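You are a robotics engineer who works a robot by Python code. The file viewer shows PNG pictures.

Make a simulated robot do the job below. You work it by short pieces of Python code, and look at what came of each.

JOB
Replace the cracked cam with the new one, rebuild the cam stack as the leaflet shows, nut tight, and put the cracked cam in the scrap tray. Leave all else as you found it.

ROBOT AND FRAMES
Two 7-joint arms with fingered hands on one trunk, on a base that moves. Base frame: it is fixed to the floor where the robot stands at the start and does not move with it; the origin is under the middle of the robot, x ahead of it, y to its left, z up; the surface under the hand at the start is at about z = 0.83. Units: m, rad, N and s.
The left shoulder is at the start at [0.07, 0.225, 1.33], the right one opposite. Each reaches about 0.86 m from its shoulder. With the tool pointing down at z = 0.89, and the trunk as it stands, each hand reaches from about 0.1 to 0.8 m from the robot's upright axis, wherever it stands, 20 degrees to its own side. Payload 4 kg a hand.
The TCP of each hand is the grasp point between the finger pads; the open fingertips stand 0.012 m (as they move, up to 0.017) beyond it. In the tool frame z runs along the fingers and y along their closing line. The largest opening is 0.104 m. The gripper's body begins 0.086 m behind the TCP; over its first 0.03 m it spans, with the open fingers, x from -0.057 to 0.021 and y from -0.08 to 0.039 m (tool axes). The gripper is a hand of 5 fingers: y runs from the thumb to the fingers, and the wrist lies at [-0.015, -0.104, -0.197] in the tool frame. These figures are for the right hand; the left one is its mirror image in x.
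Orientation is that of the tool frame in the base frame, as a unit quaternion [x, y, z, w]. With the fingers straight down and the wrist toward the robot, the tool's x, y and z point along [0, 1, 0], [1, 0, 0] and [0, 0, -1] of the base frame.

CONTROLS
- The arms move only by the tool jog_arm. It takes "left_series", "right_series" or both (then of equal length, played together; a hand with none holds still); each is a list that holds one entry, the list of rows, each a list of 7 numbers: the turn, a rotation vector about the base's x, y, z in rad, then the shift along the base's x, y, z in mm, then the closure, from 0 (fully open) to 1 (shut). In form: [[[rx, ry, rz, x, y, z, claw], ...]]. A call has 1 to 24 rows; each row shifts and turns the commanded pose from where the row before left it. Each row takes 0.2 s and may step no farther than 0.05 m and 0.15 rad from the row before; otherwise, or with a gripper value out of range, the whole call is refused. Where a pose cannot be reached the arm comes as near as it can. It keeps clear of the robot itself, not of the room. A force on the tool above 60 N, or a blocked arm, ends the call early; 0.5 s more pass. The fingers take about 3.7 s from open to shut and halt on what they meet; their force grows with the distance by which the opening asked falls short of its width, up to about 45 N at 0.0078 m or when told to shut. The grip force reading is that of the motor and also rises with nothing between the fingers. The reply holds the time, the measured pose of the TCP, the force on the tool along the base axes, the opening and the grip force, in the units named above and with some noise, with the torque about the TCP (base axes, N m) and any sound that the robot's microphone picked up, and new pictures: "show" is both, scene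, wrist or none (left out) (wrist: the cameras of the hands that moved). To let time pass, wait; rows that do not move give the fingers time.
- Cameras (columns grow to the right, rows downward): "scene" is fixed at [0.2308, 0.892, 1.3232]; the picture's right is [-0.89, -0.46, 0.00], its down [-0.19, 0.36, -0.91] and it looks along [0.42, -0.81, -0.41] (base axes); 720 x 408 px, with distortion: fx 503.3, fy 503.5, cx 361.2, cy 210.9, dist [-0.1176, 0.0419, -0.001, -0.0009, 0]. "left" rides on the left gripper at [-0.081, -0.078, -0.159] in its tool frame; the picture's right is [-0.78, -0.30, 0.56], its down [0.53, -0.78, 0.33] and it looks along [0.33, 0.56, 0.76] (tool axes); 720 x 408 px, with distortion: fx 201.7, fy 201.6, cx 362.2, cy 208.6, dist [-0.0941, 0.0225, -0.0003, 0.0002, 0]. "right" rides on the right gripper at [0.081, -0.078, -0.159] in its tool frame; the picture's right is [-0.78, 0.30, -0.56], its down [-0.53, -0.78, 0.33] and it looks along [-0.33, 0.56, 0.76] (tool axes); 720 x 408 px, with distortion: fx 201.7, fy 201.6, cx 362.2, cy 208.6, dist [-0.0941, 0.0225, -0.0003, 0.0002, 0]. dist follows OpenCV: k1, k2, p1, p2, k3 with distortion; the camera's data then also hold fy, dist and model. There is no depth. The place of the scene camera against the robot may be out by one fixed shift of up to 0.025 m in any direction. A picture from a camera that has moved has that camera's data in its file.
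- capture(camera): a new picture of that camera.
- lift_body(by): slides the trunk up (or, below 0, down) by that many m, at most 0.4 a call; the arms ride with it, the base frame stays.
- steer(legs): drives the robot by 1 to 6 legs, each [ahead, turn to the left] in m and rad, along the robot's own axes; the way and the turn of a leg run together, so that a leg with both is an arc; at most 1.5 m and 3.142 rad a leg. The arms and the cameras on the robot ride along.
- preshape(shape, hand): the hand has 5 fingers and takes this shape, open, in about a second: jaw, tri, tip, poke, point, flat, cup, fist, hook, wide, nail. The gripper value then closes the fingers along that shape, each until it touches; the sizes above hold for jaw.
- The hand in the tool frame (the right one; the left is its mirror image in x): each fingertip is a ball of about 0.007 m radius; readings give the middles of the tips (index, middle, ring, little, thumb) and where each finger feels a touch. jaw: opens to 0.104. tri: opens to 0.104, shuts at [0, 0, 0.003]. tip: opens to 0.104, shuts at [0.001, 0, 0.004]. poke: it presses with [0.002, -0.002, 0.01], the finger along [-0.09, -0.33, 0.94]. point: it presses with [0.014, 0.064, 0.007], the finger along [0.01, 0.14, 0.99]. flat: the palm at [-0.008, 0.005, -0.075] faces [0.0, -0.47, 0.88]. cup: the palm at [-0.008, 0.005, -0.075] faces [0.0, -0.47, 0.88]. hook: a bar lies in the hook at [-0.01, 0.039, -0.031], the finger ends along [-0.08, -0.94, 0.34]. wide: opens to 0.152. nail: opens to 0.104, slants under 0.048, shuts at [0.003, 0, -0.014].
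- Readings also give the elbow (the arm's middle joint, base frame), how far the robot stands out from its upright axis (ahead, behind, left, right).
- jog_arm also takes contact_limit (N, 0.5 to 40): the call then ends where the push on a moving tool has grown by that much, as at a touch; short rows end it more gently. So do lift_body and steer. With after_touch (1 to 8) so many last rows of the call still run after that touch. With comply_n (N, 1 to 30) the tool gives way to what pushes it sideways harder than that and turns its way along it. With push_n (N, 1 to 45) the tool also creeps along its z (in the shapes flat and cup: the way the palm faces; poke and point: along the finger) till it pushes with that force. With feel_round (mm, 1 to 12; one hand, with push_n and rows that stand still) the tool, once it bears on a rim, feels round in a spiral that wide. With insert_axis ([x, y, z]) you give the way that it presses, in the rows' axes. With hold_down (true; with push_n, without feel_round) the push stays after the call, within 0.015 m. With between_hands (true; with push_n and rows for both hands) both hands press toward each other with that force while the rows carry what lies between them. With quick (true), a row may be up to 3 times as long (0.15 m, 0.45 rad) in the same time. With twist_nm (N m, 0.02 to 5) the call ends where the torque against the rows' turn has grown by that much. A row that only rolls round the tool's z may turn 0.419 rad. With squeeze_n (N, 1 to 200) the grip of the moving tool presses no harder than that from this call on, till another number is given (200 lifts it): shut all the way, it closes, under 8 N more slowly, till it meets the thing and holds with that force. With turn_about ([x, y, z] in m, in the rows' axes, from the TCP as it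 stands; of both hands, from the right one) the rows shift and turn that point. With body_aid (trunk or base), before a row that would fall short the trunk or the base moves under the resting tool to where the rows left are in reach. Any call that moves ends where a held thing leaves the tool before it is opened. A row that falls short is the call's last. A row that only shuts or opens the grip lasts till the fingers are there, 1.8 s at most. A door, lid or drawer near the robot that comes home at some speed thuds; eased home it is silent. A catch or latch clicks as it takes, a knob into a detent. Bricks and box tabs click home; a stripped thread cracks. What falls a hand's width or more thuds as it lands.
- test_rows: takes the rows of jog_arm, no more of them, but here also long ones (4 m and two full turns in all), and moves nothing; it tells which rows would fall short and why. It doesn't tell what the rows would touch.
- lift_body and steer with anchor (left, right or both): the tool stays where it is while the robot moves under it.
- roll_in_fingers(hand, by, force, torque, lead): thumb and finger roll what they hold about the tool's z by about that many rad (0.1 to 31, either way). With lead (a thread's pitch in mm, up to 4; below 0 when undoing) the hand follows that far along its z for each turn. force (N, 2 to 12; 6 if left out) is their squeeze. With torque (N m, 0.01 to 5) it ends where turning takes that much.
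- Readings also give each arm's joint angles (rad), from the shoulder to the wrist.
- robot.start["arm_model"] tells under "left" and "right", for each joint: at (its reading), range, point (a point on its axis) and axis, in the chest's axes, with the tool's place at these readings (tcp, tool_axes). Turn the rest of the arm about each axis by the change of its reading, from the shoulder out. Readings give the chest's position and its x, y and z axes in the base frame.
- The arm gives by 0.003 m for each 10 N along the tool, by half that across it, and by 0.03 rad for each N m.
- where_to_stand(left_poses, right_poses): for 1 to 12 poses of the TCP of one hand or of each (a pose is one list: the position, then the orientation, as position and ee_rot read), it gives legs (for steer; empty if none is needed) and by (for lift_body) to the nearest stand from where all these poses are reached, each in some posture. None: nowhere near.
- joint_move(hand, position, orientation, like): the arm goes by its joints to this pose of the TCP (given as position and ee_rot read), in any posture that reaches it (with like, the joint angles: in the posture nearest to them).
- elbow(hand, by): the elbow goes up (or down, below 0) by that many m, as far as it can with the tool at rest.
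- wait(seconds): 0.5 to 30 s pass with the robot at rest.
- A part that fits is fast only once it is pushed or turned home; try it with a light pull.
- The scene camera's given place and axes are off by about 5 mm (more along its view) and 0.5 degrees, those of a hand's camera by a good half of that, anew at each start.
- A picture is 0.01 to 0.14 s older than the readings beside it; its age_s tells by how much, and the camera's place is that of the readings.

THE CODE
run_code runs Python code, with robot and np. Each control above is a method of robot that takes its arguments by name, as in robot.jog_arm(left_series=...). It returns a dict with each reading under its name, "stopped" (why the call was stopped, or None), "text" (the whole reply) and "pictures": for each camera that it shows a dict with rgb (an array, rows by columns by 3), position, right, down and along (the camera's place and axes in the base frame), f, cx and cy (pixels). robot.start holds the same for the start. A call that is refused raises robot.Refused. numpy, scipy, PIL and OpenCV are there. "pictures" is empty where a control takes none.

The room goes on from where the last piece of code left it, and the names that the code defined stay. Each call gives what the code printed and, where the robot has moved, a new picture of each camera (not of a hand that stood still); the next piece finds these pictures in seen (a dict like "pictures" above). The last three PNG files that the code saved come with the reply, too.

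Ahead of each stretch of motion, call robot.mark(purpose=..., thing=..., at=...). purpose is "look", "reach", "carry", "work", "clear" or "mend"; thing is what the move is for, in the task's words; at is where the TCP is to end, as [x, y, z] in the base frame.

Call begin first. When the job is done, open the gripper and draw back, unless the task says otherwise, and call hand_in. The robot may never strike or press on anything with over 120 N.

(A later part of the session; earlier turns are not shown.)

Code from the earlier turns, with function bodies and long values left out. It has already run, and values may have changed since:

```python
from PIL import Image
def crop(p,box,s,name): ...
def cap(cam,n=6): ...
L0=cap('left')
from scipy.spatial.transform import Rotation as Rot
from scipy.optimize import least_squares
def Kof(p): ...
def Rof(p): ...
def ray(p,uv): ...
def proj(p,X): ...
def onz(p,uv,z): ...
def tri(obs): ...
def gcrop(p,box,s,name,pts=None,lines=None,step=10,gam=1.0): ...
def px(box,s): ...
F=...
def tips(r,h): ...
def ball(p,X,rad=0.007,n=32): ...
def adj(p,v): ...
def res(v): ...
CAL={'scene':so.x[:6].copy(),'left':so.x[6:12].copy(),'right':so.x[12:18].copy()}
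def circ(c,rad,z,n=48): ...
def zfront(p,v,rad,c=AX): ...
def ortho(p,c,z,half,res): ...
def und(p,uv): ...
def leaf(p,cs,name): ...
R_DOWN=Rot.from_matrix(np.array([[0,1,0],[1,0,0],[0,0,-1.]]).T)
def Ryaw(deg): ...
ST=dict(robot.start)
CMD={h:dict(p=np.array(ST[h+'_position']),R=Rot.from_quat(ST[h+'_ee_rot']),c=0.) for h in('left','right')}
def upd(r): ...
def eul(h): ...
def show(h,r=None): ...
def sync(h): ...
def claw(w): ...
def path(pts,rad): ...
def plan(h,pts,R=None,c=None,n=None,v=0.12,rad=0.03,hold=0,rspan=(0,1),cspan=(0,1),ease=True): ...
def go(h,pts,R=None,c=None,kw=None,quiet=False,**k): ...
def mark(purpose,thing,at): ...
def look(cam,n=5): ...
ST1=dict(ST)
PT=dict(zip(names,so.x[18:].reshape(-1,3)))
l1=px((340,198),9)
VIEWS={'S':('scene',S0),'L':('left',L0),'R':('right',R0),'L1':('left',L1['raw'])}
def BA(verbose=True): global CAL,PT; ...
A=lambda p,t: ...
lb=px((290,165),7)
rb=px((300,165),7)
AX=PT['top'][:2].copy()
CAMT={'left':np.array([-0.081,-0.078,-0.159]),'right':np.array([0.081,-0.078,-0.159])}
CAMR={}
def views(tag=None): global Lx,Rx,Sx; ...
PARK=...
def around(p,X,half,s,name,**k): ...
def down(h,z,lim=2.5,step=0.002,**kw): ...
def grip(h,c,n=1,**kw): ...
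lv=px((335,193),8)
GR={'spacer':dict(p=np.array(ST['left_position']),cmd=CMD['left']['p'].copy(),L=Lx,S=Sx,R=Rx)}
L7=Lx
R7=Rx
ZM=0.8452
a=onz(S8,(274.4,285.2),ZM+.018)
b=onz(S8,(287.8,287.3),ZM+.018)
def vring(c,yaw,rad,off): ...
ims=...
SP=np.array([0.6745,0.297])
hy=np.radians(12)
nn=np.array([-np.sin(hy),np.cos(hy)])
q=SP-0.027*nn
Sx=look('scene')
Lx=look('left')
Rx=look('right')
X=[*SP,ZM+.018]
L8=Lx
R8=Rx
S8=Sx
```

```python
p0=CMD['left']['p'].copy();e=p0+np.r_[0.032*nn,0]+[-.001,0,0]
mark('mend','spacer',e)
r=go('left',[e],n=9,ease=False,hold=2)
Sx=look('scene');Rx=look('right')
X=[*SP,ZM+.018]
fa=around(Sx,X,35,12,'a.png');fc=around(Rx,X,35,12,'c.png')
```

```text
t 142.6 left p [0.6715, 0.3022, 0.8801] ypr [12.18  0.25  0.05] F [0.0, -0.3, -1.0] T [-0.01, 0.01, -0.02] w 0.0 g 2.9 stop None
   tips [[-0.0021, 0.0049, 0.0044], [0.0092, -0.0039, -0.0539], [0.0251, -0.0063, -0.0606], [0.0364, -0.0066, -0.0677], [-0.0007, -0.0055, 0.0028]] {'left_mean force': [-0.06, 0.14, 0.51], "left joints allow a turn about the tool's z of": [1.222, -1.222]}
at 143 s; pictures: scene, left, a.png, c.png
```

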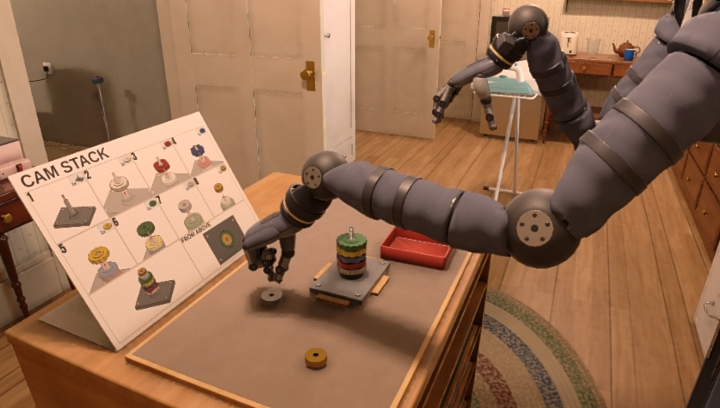

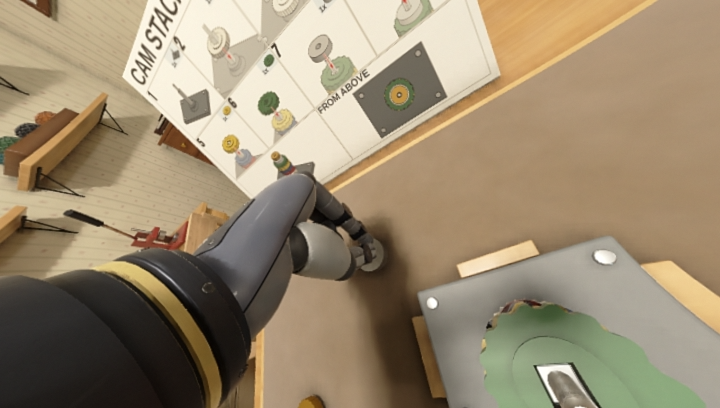

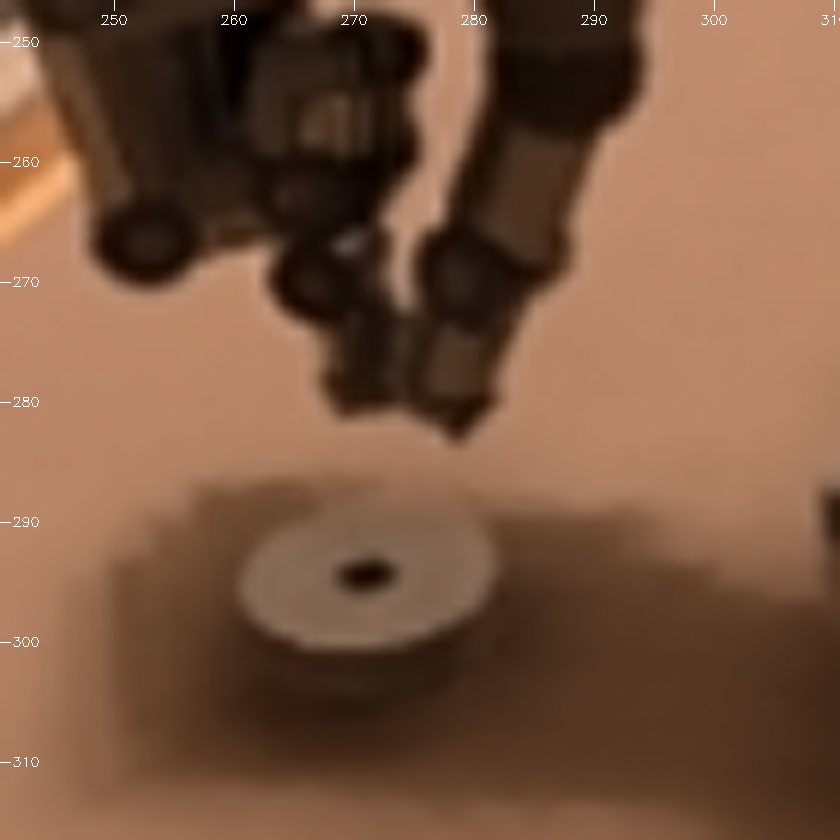

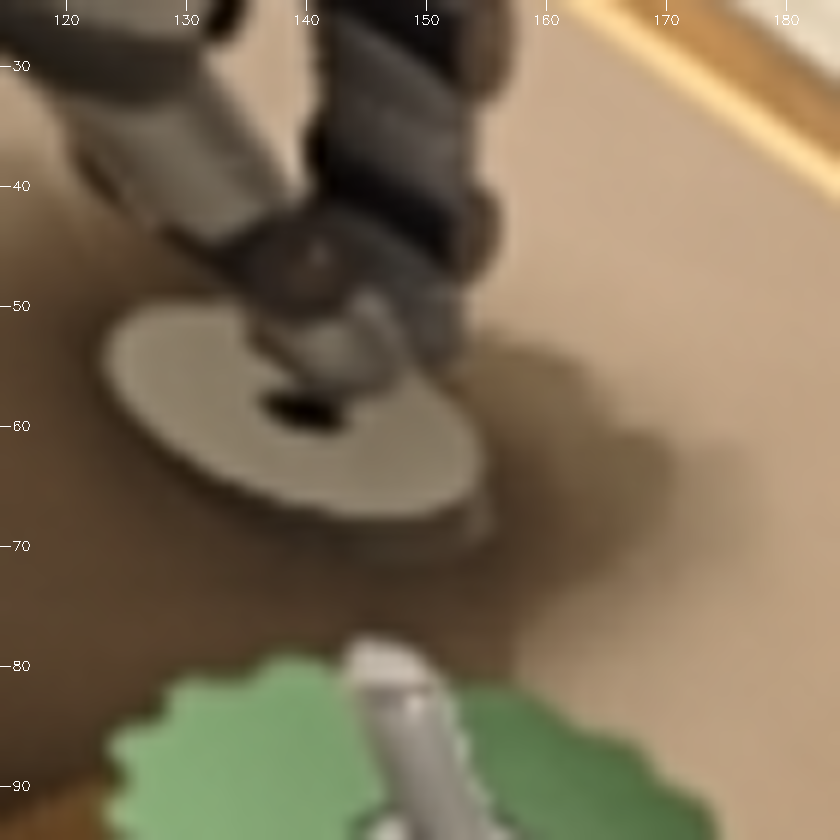

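```python
L9=look('left');S9=Sx;R9=Rx
print(tri([(Sx,(271,294.5)),(Rx,(139.8,58.7))]),onz(Sx,(271,294.5),ZM+.012))
def blob(p,uv,rad):
    # centre of a bright screw head near uv
    g=p['rgb'].astype(float).mean(2);u,v=uv
    for it in range(4):
        U,V=np.meshgrid(np.arange(int(u-rad-3),int(u+rad+5)),np.arange(int(v-rad-3),int(v+rad+5)))
        d=np.hypot(U-u,V-v);G=g[np.clip(V,0,407),np.clip(U,0,719)];bg=np.median(G[(d>rad)&(d<rad+1.5)]);mx=np.percentile(G[d<rad],90)
        w=np.clip((G-bg-.15*(mx-bg))/(.35*(mx-bg)),0,1)*(d<rad);u=(w*U).sum()/w.sum();v=(w*V).sum()/w.sum()
    return np.array([u,v])
for c in ['L1','L2','L3','L4','L6']:
    print(c,[np.round(blob(VIEWS[c][1],F[k][c],5.5)-F[k][c],2) for k in('sNL','sNR','sFR','sFL') if c in F[k]])
def tcp_of(raw,h):
    Rt=Rof(raw)@CAMR[h].T;return raw['position']-Rt@CAMT[h],Rt
def wadj(p,h,w):
    # world shift w[:3] of the TCP and turn w[3:] about it
    t,Rt=tcp_of(p,h);D=Rot.from_rotvec(w[3:]).as_matrix();q=dict(p)
    q['position']=t+w[:3]+D@(p['position']-t);q['right'],q['down'],q['along']=(D@Rof(p)).T;return q
TIPT=[('left',np.array(ST1['left_fingertips'][0]),l1(163,205))]+[('left',np.array(robot.start['left_fingertips'][i]),uv) for i,uv in enumerate([lb(455,226),lb(375,285),lb(282,322)])]+[('right',np.array(robot.start['right_fingertips'][i]),uv) for i,uv in enumerate([rb(478,212),rb(556,272),rb(648,313)])]
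TIPT+=[('left',np.array([0.0003,0.0,-0.002]),np.array([364.1,244.6]))]
def toolcam(h,v=None):
    p=dict(L0);p['position']=CAMT[h];p['right'],p['down'],p['along']=CAMR[h].T;return adj(p,CAL[h] if v is None else v)
def BA():
    global PT,CAL,WV
    nm=[k for k in F if k[0]!='t' or k=='top']
    X0=np.array([tri([(adj(VIEWS[c][1],CAL[VIEWS[c][0]]),uv) for c,uv in F[k].items()])[0] for k in nm])
    ci={'scene':0,'left':6,'right':12};hv=[c for c in VIEWS if VIEWS[c][0]!='scene'];n0=18+6*len(hv)
    def res(v):
        W=dict(zip(hv,v[18:n0].reshape(-1,6)))
        cs={c:adj(p if t=='scene' else wadj(p,t,W[c]),v[ci[t]:ci[t]+6]) for c,(t,p) in VIEWS.items()};X=v[n0:].reshape(-1,3);o=[]
        for k,x in zip(nm,X):
            for c,uv in F[k].items(): o+=list((proj(cs[c],x)[0]-uv)/(0.2 if k[0]=='s' or k=='top' else .5))
        D=dict(zip(nm,X));sc=np.array([D[k] for k in('sNL','sNR','sFL','sFR')])
        o+=list((sc[:,2]-sc[:,2].mean())/.0001)+list((sc.mean(0)[:2]-D['top'][:2])/.0002)+list((sc[0]+sc[3]-sc[1]-sc[2])/.0002)
        o+=[(D['new'][2]-(ZM+.012))/.001]
        for t,x,uv in TIPT: o+=list((proj(toolcam(t,v[ci[t]:ci[t]+6]),x)[0]-uv)/.9)
        for w in W.values(): o+=list(w[:3]/.001)+list(w[3:]/.003)
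        o+=list(v[:3]/.016)+list(v[3:6]/.006)
        for i in(6,12): o+=list(v[i:i+3]/np.array([.002,.002,.003]))+list(v[i+3:i+6]/.0035)
        return np.array(o)
    so=least_squares(res,np.r_[CAL['scene'],CAL['left'],CAL['right'],np.zeros(6*len(hv)),X0.ravel()])
    sd=np.sqrt(np.diag(np.linalg.inv(so.jac.T@so.jac)))
    CAL={t:so.x[i:i+6].copy() for t,i in ci.items()};PT=dict(zip(nm,so.x[n0:].reshape(-1,3)));WV=dict(zip(hv,so.x[18:n0].reshape(-1,6)))
    print(so.cost,len(so.fun),len(so.x));print(np.round(so.x[:18].reshape(3,6),4))
    for c in hv: print(c,np.round(WV[c]*1000,1),np.round(tcp_of(wadj(VIEWS[c][1],VIEWS[c][0],WV[c]),VIEWS[c][0])[0],4))
    for k,x,e in zip(nm,so.x[n0:].reshape(-1,3),sd[n0:].reshape(-1,3)):print(k,np.round(x,4),np.round(e,4))
BA()
gcrop(L9,(130,0,470,185),4,'a.png');gcrop(L9,(370,65,430,125),16,'b.png')
```

```text
(array([0.67331069, 0.31617267, 0.8506989 ]), [array([0.08, 0.08]), array([ 0.04, -0.1 ])]) [0.66730345 0.32380336 0.8572    ]
L1 [array([-0.13, -0.04]), array([-0.  , -0.06]), array([ 0.07, -0.14])]
L2 [array([-0.41,  0.27]), array([-0.17, -0.06]), array([-0.03,  0.03])]
L3 [array([-0.41, -0.1 ]), array([-0.02,  0.01]), array([-0.15, -0.12])]
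L4 [array([-0.25,  0.07]), array([ 0.02, -0.02]), array([-0.08,  0.07])]
L6 [array([-0.13,  0.08]), array([-0.16, -0.16]), array([0.  , 0.34])]
33.076458577765514 218 96
[[ 0.0225 -0.0078 -0.0115 -0.0041  0.0073  0.0008]
 [-0.0001  0.0006 -0.0001 -0.0025  0.0037  0.0048]
 [ 0.002   0.003  -0.     -0.0013 -0.0013  0.0002]]
L [ 0.  -0.3 -0.2 -0.6 -0.7  0.3] [0.3914 0.2807 1.0687]
R [ 0.1 -0.1  0.2  1.6  0.5  1. ] [ 0.4771 -0.1106  1.0771]
L1 [-1.3 -0.  -0.1 -0.7  0.2  1.3] [0.5763 0.1986 0.9771]
L2 [ 0.7  0.   0.9 -1.1  2.3 -1.3] [0.5775 0.1985 0.951 ]
L4 [ 0.6  0.2 -0.3 -0.8  0.2  0.4] [0.5785 0.1993 0.9561]
L3 [ 0.2  0.  -0.2  1.1  1.  -0.1] [0.5791 0.1984 0.9524]
L5 [-0.8 -0.2  0.1 -0.1 -1.  -2.4] [0.5214 0.4158 0.8757]
L6 [ 0.6  0.5 -0.6  1.2  1.3 -1. ] [0.5772 0.1961 0.9398]
top [0.5775 0.1982 0.9522] [0.0006 0.0006 0.0009]
sNL [0.5363 0.2535 0.8588] [0.0006 0.0006 0.001 ]
sNR [0.5433 0.1381 0.8588] [0.0006 0.0006 0.001 ]
sFL [0.612  0.2584 0.8589] [0.0007 0.0007 0.001 ]
sFR [0.6191 0.1429 0.8589] [0.0007 0.0006 0.001 ]
cNL [0.5247 0.2637 0.8548] [0.0006 0.0007 0.0011]
cNR [0.533  0.1265 0.8558] [0.0007 0.0006 0.0012]
cFL [0.6221 0.2701 0.8547] [0.0009 0.0008 0.0012]
cFR [0.6313 0.1323 0.8542] [0.0008 0.0007 0.0014]
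new [ 0.5315 -0.1937  0.8575] [0.0012 0.0015 0.0009]
at 143 s; pictures: a.png, b.png
```

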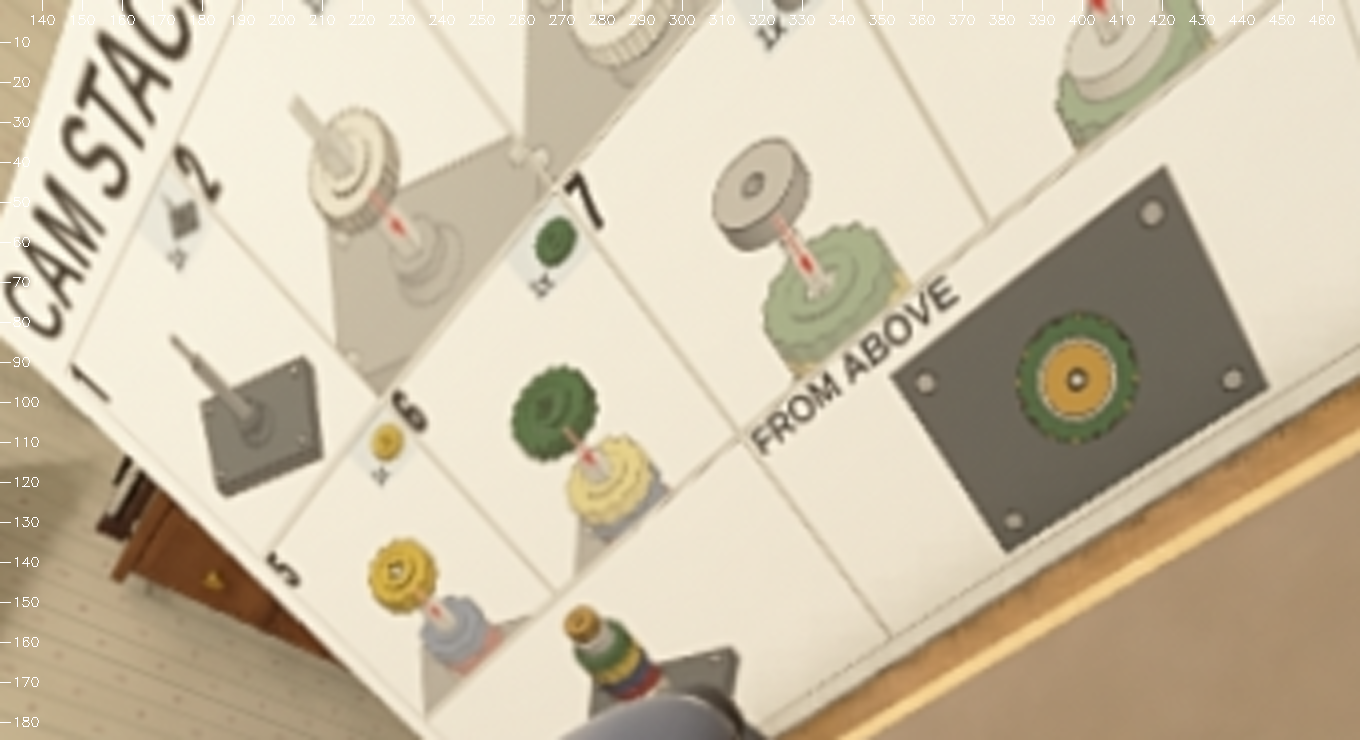

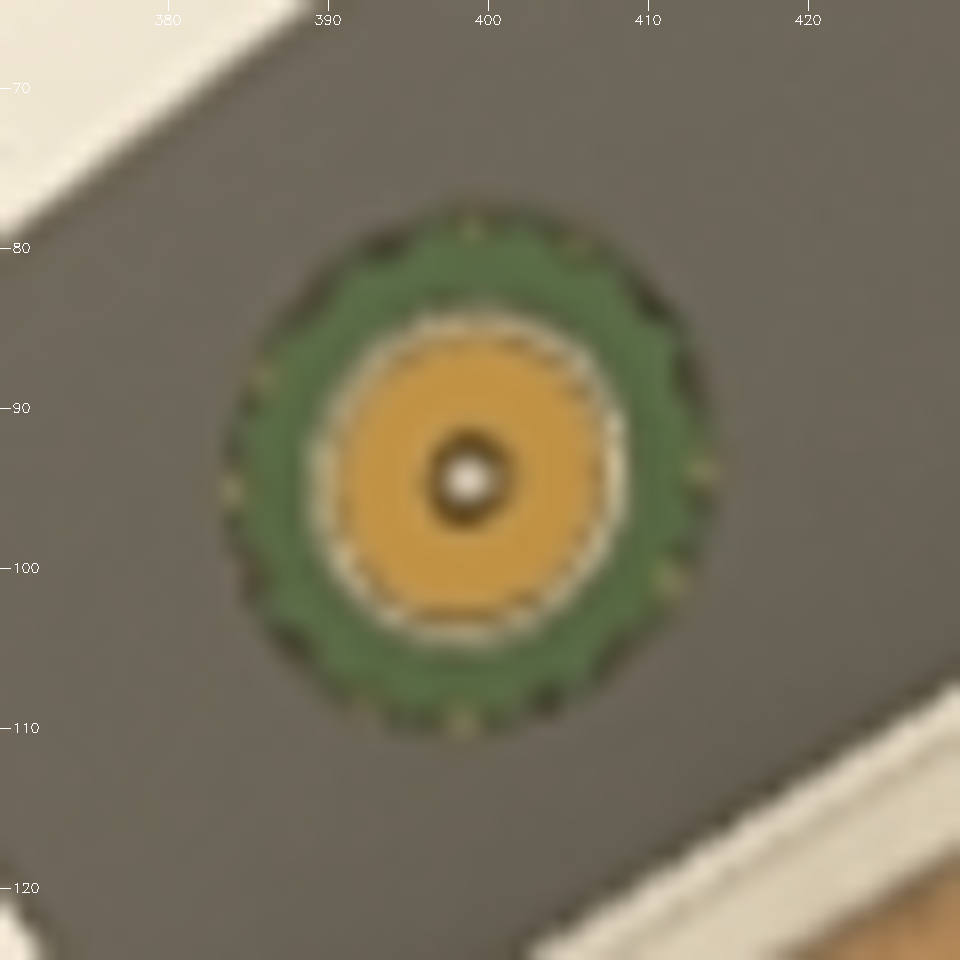

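```python
AX=PT['top'][:2].copy();YAW=3.5
def locate(p,h,keys=('sNL','sNR','sFR'),extra=(),verbose=True):
    raw=p['raw'];q=adj(raw,CAL[h]);obs=[]
    for k in keys:
        uv=proj(q,PT[k])[0];rad=np.abs(proj(q,circ(PT[k],.0055,PT[k][2]))-uv).max()+1.3
        obs.append((PT[k],blob(p,uv,rad)))
    obs+=list(extra)
    def res(w):
        c=adj(wadj(raw,h,w),CAL[h]);return np.r_[np.concatenate([(proj(c,X)[0]-uv)/.15 for X,uv in obs]),w[:3]/.0015,w[3:]/.0025]
    so=least_squares(res,np.zeros(6));rw=wadj(raw,h,so.x);t,Rt=tcp_of(rw,h);c=adj(rw,CAL[h]);c['raw']=raw;c['tcp']=t;c['Rt']=Rt
    if verbose: print('seen TCP',np.round(t,4),'off axis mm',np.round((t[:2]-AX)*1000,1),'ypr',np.round((Rot.from_matrix(Rt)*R_DOWN.inv()).as_euler('zyx',degrees=True),2),'w',np.round(so.x*1000,1),'cost',round(so.cost,1))
    return c
mark('reach','green cam',[*AX,0.9265])
r=upd(robot.preshape(shape='tri',hand='left'));show('left',r);CMD['left']['c']=0
p0=CMD['left']['p'].copy()
r=go('left',[[p0[0],p0[1],0.985],[*AX,1.01],[*AX,0.9265]],Ryaw(YAW),claw(0.068),rad=[0.06,0.04],n=15,hold=1,cspan=(0,.6))
views();Lc=locate(Lx,'left')
```

```text
t 143.4 left p [0.6716, 0.3019, 0.8801] ypr [12.18  0.25  0.05] F [-0.7, 0.3, 0.4] T [0.0, 0.01, -0.01] w 0.0951 g 0.0 stop None
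   tips [[-0.0081, 0.0538, 0.0046], [0.0088, 0.0548, 0.0037], [0.0249, -0.0073, -0.0561], [0.0366, -0.0095, -0.0623], [-0.0011, -0.0578, 0.0019]] {}
t 147.0 left p [0.577, 0.1978, 0.9284] ypr [ 3.81 -0.16  0.17] F [-1.0, 0.7, 0.7] T [0.02, 0.01, 0.01] w 0.0687 g 0.1 stop None
   tips [[-0.0079, 0.0417, 0.0041], [0.0089, 0.0405, 0.0036], [0.0246, -0.0077, -0.0552], [0.0366, -0.0082, -0.0619], [-0.0002, -0.042, 0.0033]] {"left joints allow a turn about the tool's z of": [2.793, -1.92]}
seen TCP [0.5794 0.1974 0.9242] off axis mm [ 1.8 -0.8] ypr [ 2.48 -0.54  0.31] w [  2.2   0.6  -6.    4.9  -4.9 -25.4] cost 217.2
at 147 s; pictures: scene, left, a.png, b.png, c.png
```

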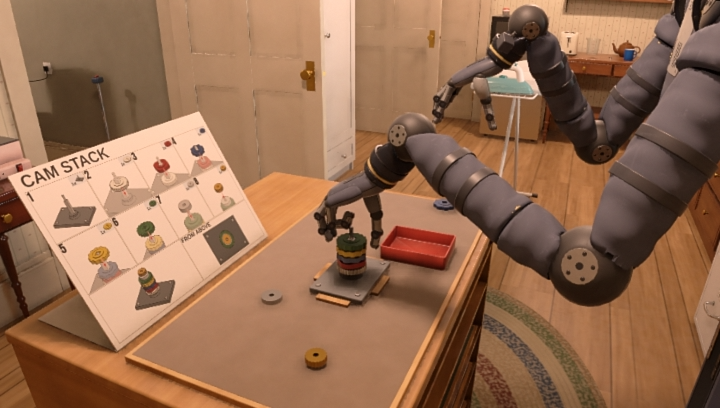

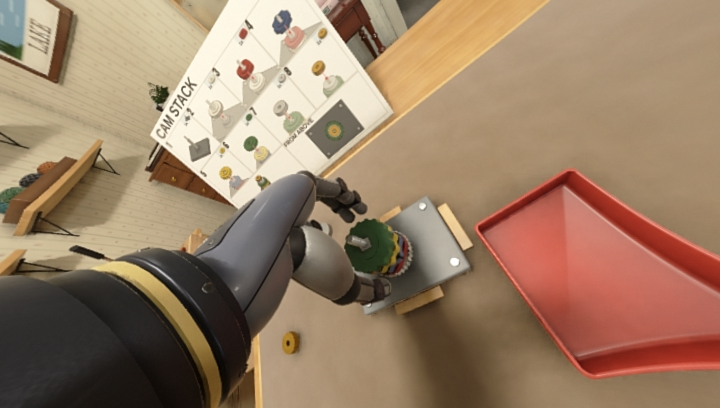

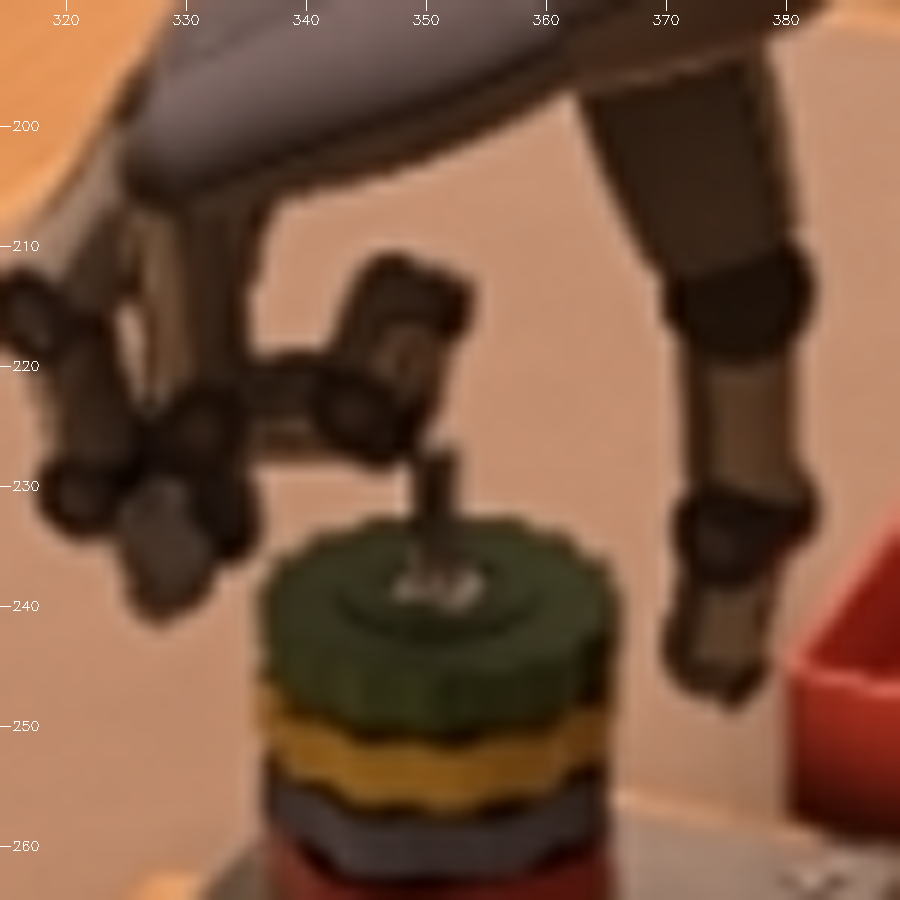

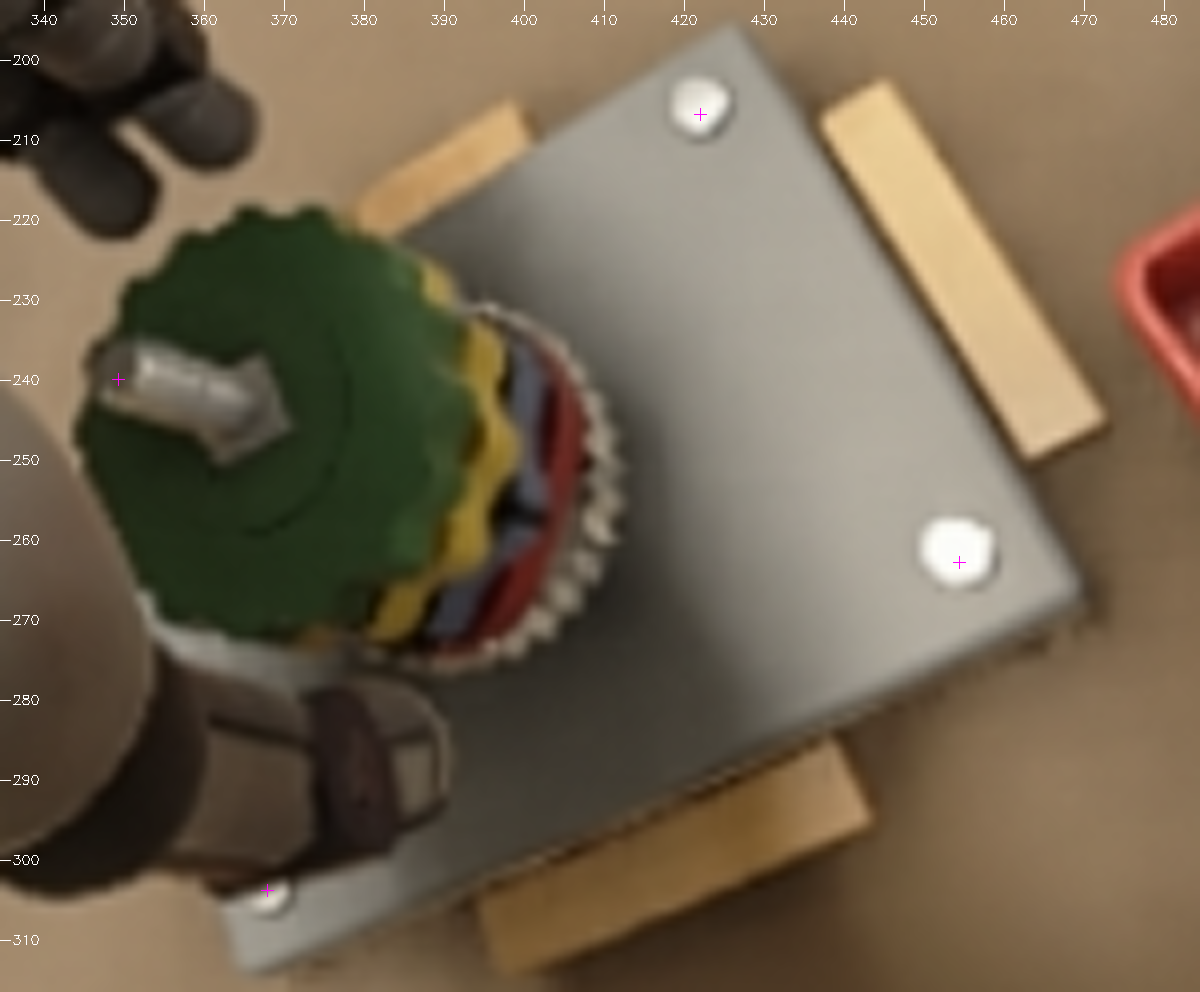

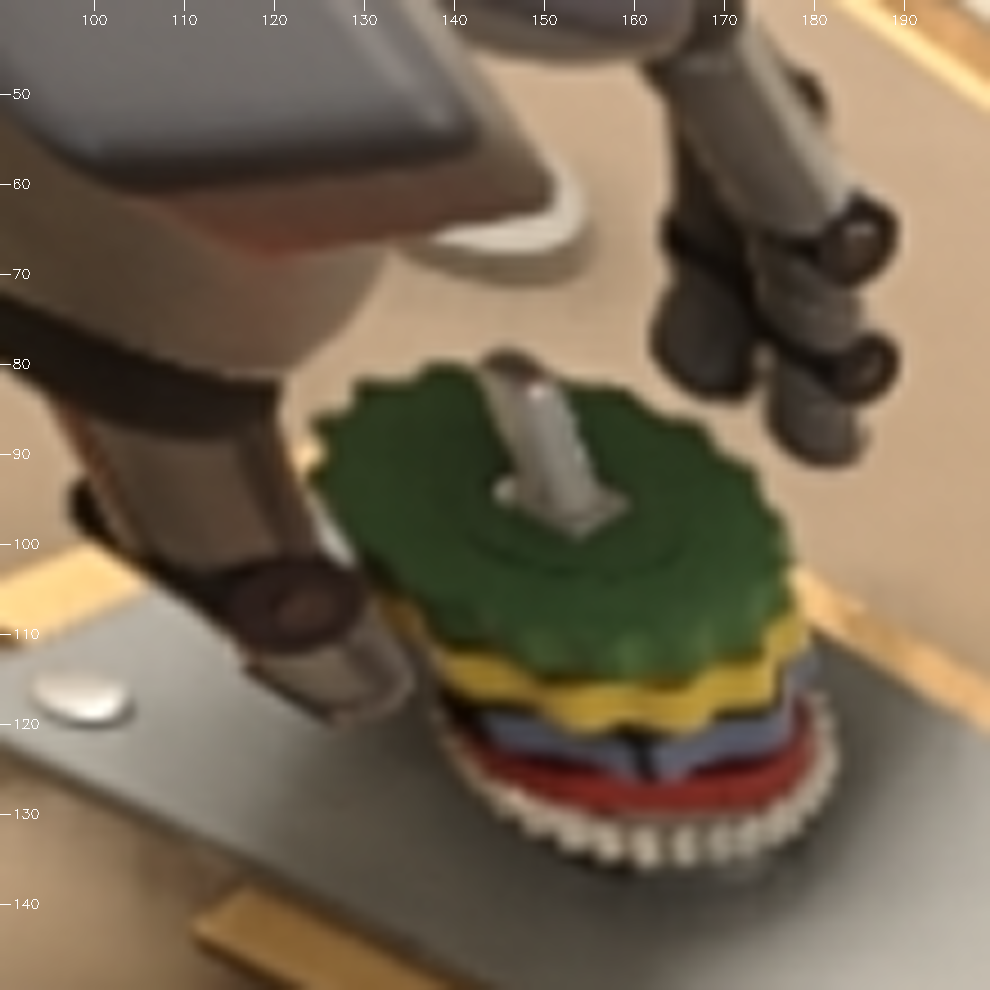

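```python
Lc=locate(Lx,'left',keys=('sNR','sFR'),extra=[(PT['top'],lv(117,372)),(PT['sNL'],lv(266,883)),(PT['cNL'],lv(243,976)),(PT['cNR'],lv(1083,592)),(PT['cFR'],lv(731,18))])
print(CMD['left']['p'],tcp_of(Lx['raw'],'left')[0])
T=Lc['tcp']+np.array(ST['left_fingertips'])@Lc['Rt'].T
sv=px((315,190),12);rv=px((90,40),9)
print(tri([(Lc,lv(212,127)),(Rx,rv(815,425))]),T[0])
print(tri([(Lc,lv(110,192)),(Rx,rv(705,352)),(Sx,sv(165,575))]),T[1])
ls=[circ(AX,.0265,.927),circ(AX,.0265,.918)]
gcrop(Sx,(315,200,390,275),13,'a.png',lines=ls+[ball(Sx,x,.006) for x in T[[0,1,4]]])
gcrop(Rx,(105,55,195,145),11,'c.png',lines=ls+[ball(Rx,x,.006) for x in T[[0,1,4]]])
```

```text
seen TCP [0.5763 0.1973 0.9294] off axis mm [-1.2 -0.9] ypr [ 3.83  0.09 -0.05] w [-0.8  0.4 -0.8 -1.6  6.  -1.8] cost 13.3
[0.57752367 0.19818897 0.9265    ] [0.57715028 0.19686917 0.93017501]
(array([0.61818972, 0.1920671 , 0.92431581]), [array([-0.16, -0.3 ]), array([-0.15,  0.18])]) [0.61845746 0.19217765 0.92522106]
(array([0.61683071, 0.20899381, 0.92589025]), [array([-0.17, -0.37]), array([-0.15,  0.09]), array([0.08, 0.08])]) [0.61613985 0.20886058 0.92570953]
at 147 s; pictures: a.png, c.png
```

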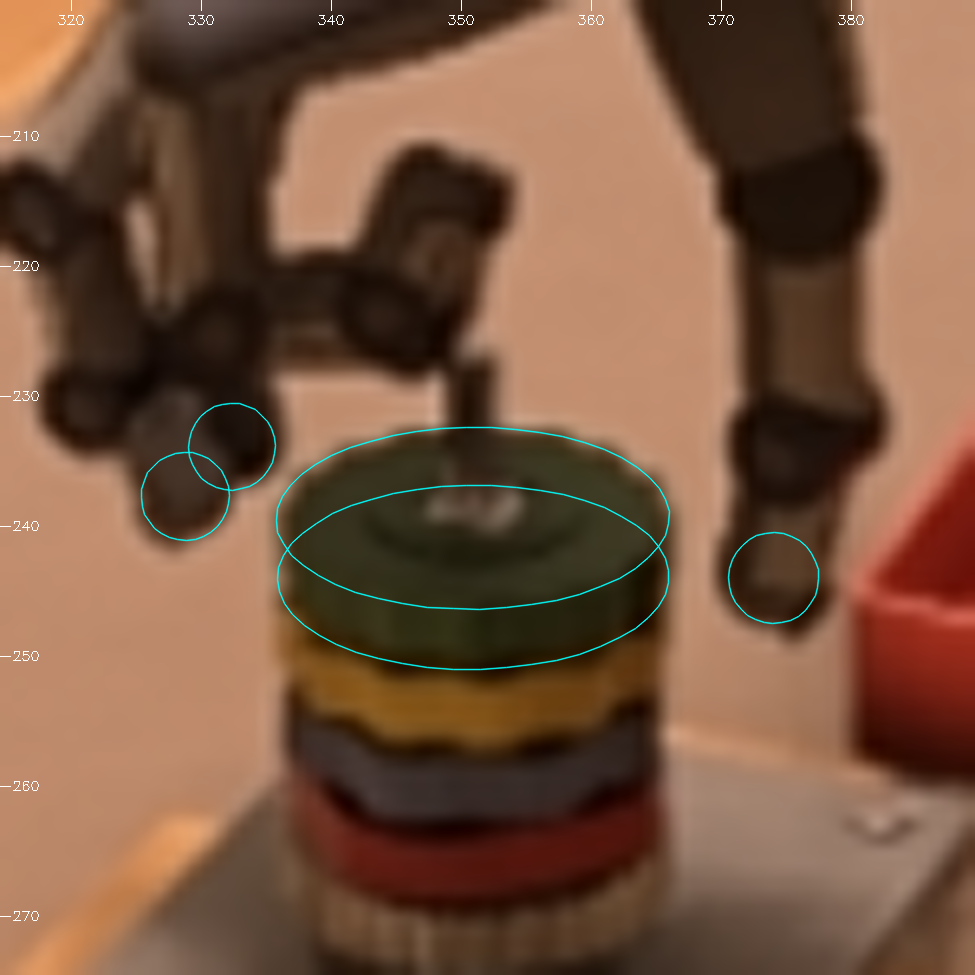

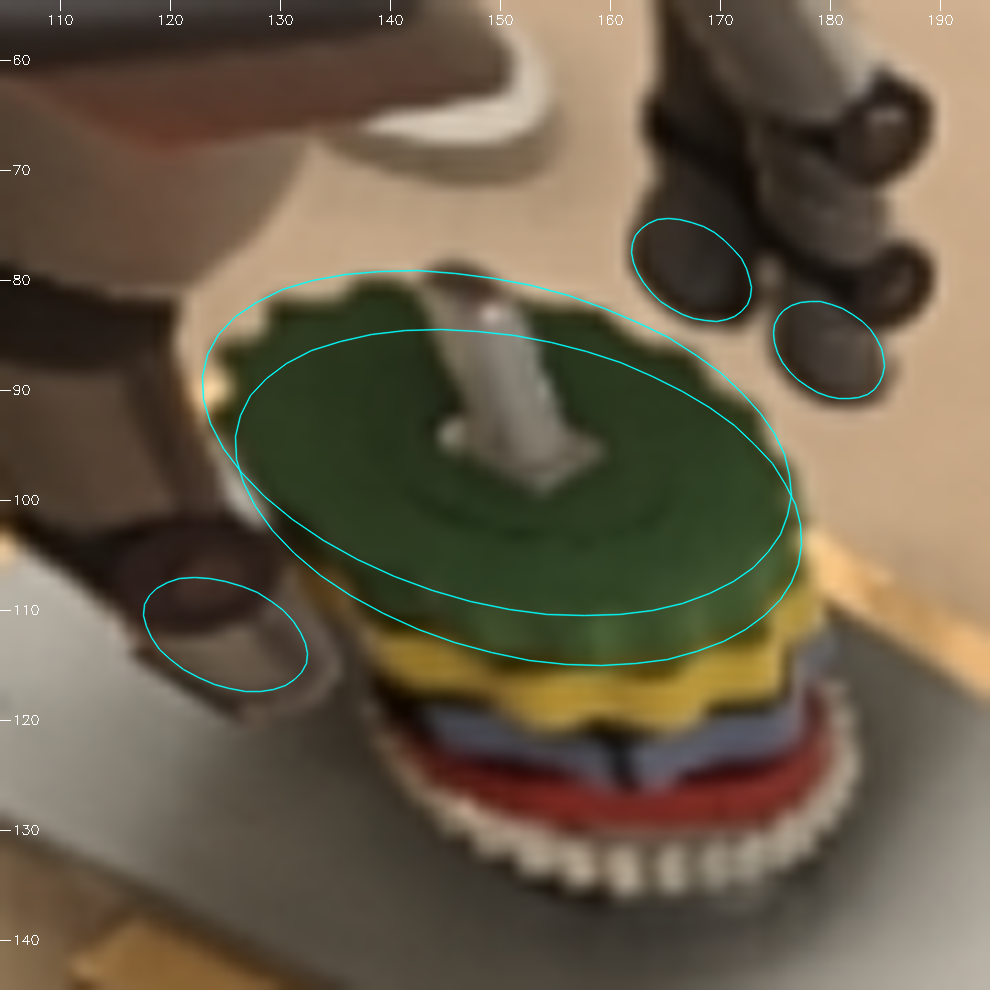

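```python
def truth(h,c):
    # take the pose seen by the hand camera as the commanded one
    CMD[h]['p']=c['tcp'].copy()
truth('left',Lc)
GC=AX+[-.0005,-.0002]
mark('reach','green cam',[*GC,0.9262])
r=go('left',[[*GC,0.9262]],c=claw(.058),n=2,quiet=True)
r=grip('left',1.0,n=2,squeeze_n=8)
views();Lc=locate(Lx,'left')
```

```text
t 149.4 left p [0.5773, 0.199, 0.9248] ypr [ 3.81 -0.08  0.08] F [0.4, 0.3, -0.3] T [0.03, 0.01, 0.0] w 0.0456 g 8.0 stop None
   tips [[-0.0073, 0.03, 0.0037], [0.0086, 0.0304, 0.0043], [0.0251, -0.0073, -0.0612], [0.0361, -0.0068, -0.0673], [-0.0003, -0.0318, 0.0026]] {'left_mean force': [0.43, -0.13, -0.02], 'left_touch': [[-0.0067, 0.0248, 0.0041], [0.0081, 0.0251, 0.0043], None, None, [-0.0005, -0.0256, 0.003]], "left joints allow a turn about the tool's z of": [2.618, -2.793]}
seen TCP [0.5772 0.1983 0.9241] off axis mm [-0.3  0.2] ypr [ 3.94 -0.22 -0.02] w [ 1.2  1.  -1.9 -1.  -1.7  0.1] cost 3.6
at 149 s; pictures: scene, left, a.png, b.png, c.png
```

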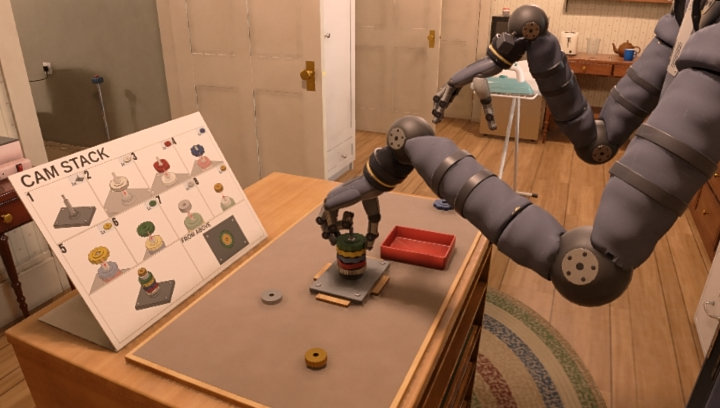

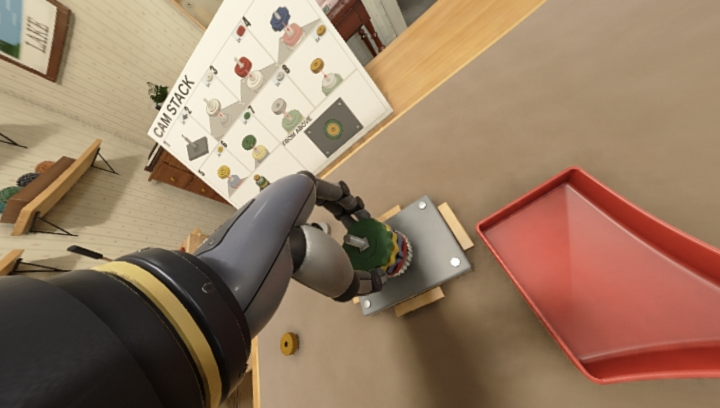

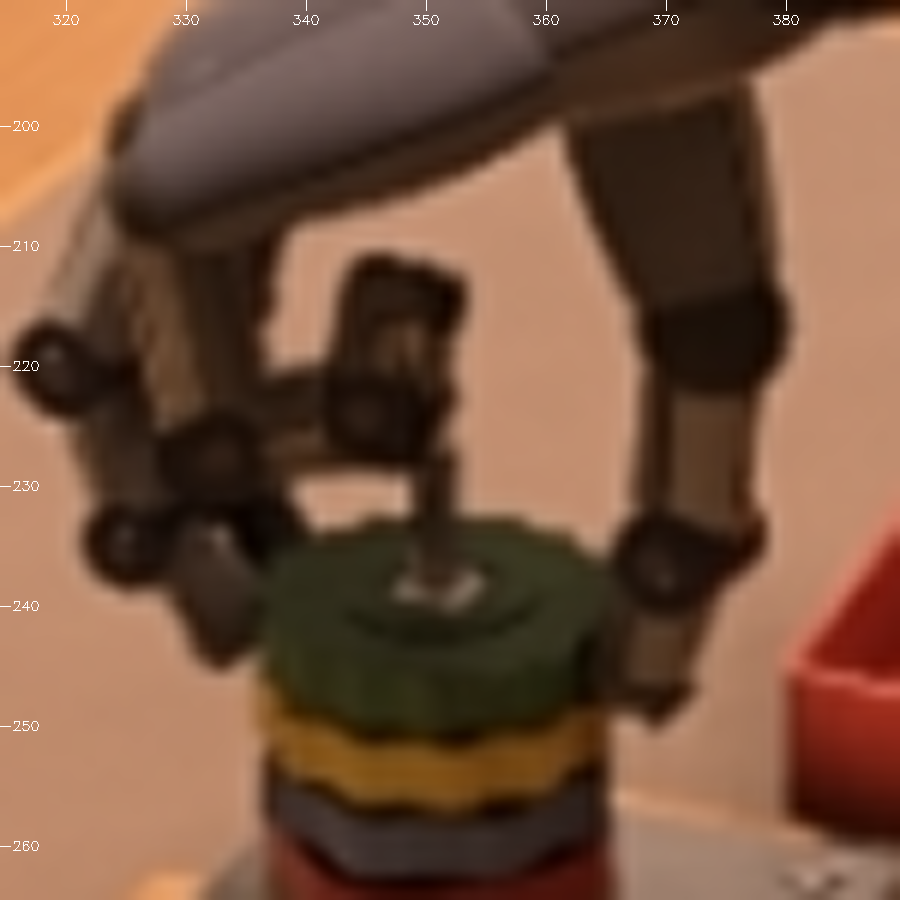

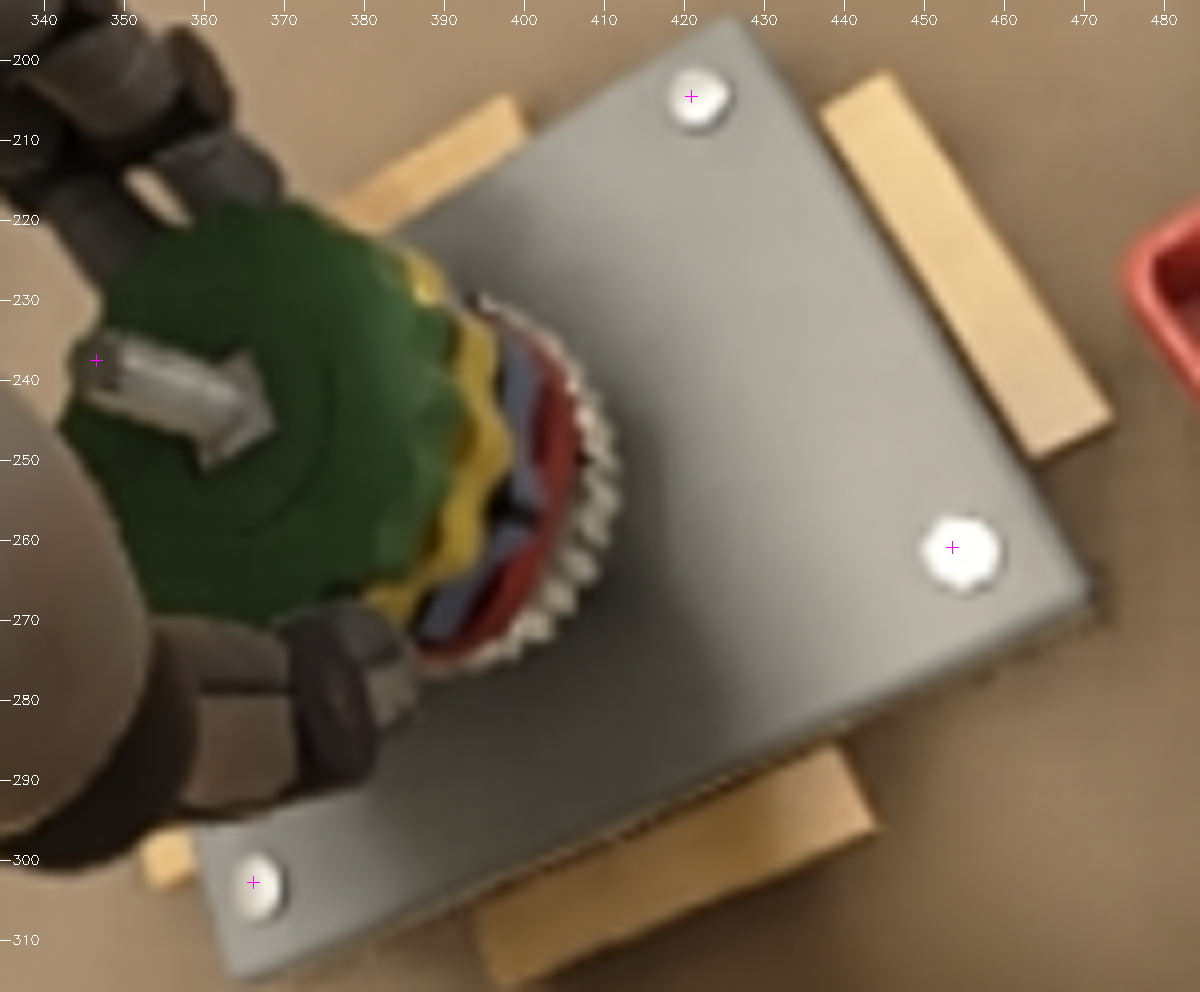

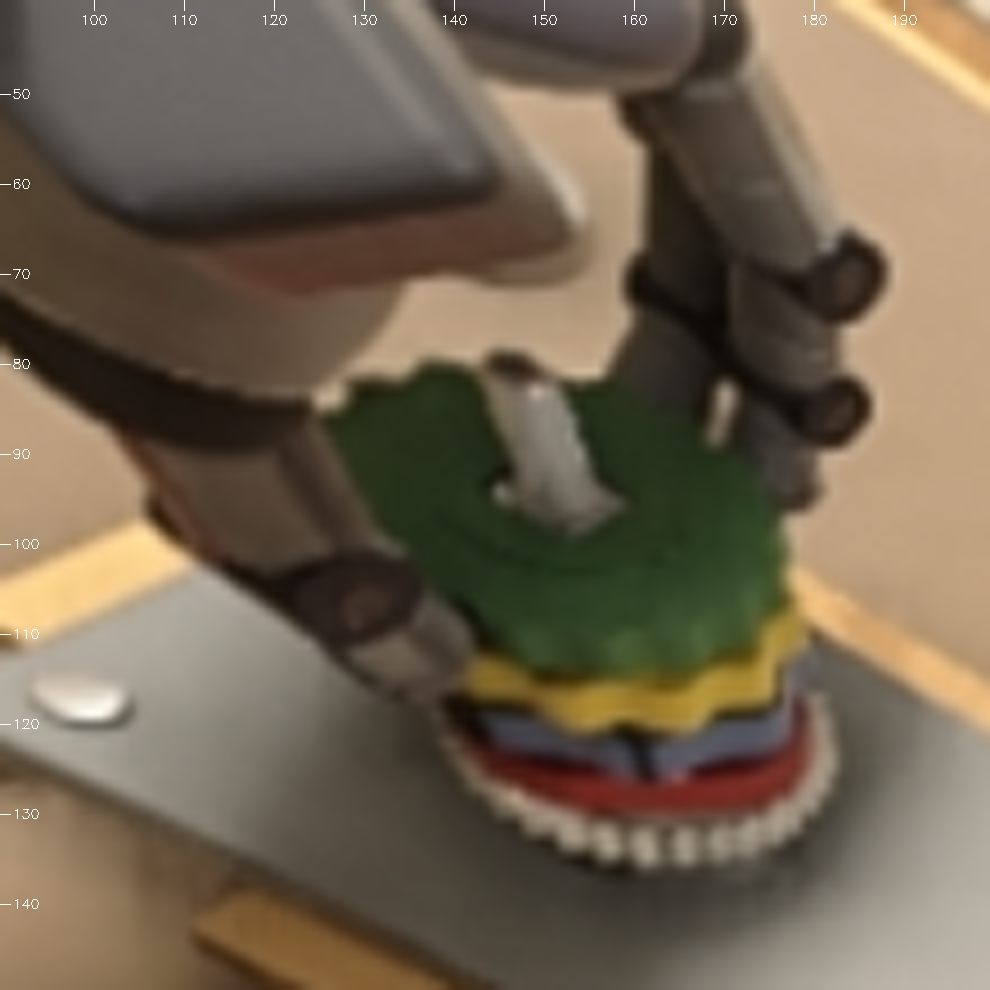

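```python
CMD['left']['p']=np.array([0.5771,0.1982,0.9250])
GR['green']=dict(p=np.array(ST['left_position']),L=Lc,S=Sx,R=Rx)
PARK['green']=np.array([0.605,0.42]);PARK['yellow']=np.array([0.55,0.337]);PARK['spacer']=np.array([0.668,0.321])
p0=CMD['left']['p'].copy();q=PARK['green']
mark('carry','green cam',[*q,0.856])
r=go('left',[[p0[0],p0[1],0.970]],n=9,ease=False,kw=dict(contact_limit=5))
views();Lc=locate(Lx,'left')
```

```text
t 151.5 left p [0.5772, 0.1997, 0.9703] ypr [ 3.81 -0.16  0.17] F [-0.2, -0.3, -0.3] T [0.0, 0.01, 0.02] w 0.0458 g 8.2 stop None
   tips [[-0.0073, 0.03, 0.0037], [0.0086, 0.0304, 0.0043], [0.0243, -0.0051, -0.0649], [0.0368, -0.0058, -0.0708], [-0.0003, -0.0318, 0.0026]] {'left_touch': [[-0.0067, 0.0252, 0.0038], [0.0084, 0.0247, 0.0041], None, None, [0.001, -0.0252, 0.0027]], "left joints allow a turn about the tool's z of": [3.491, -1.571]}
seen TCP [0.5762 0.1979 0.9707] off axis mm [-1.3 -0.3] ypr [ 3.91 -0.27  0.07] w [ 0.3 -1.1  0.7 -0.4 -0.4 -0.3] cost 0.8
at 152 s; pictures: scene, left, a.png, b.png, c.png
```

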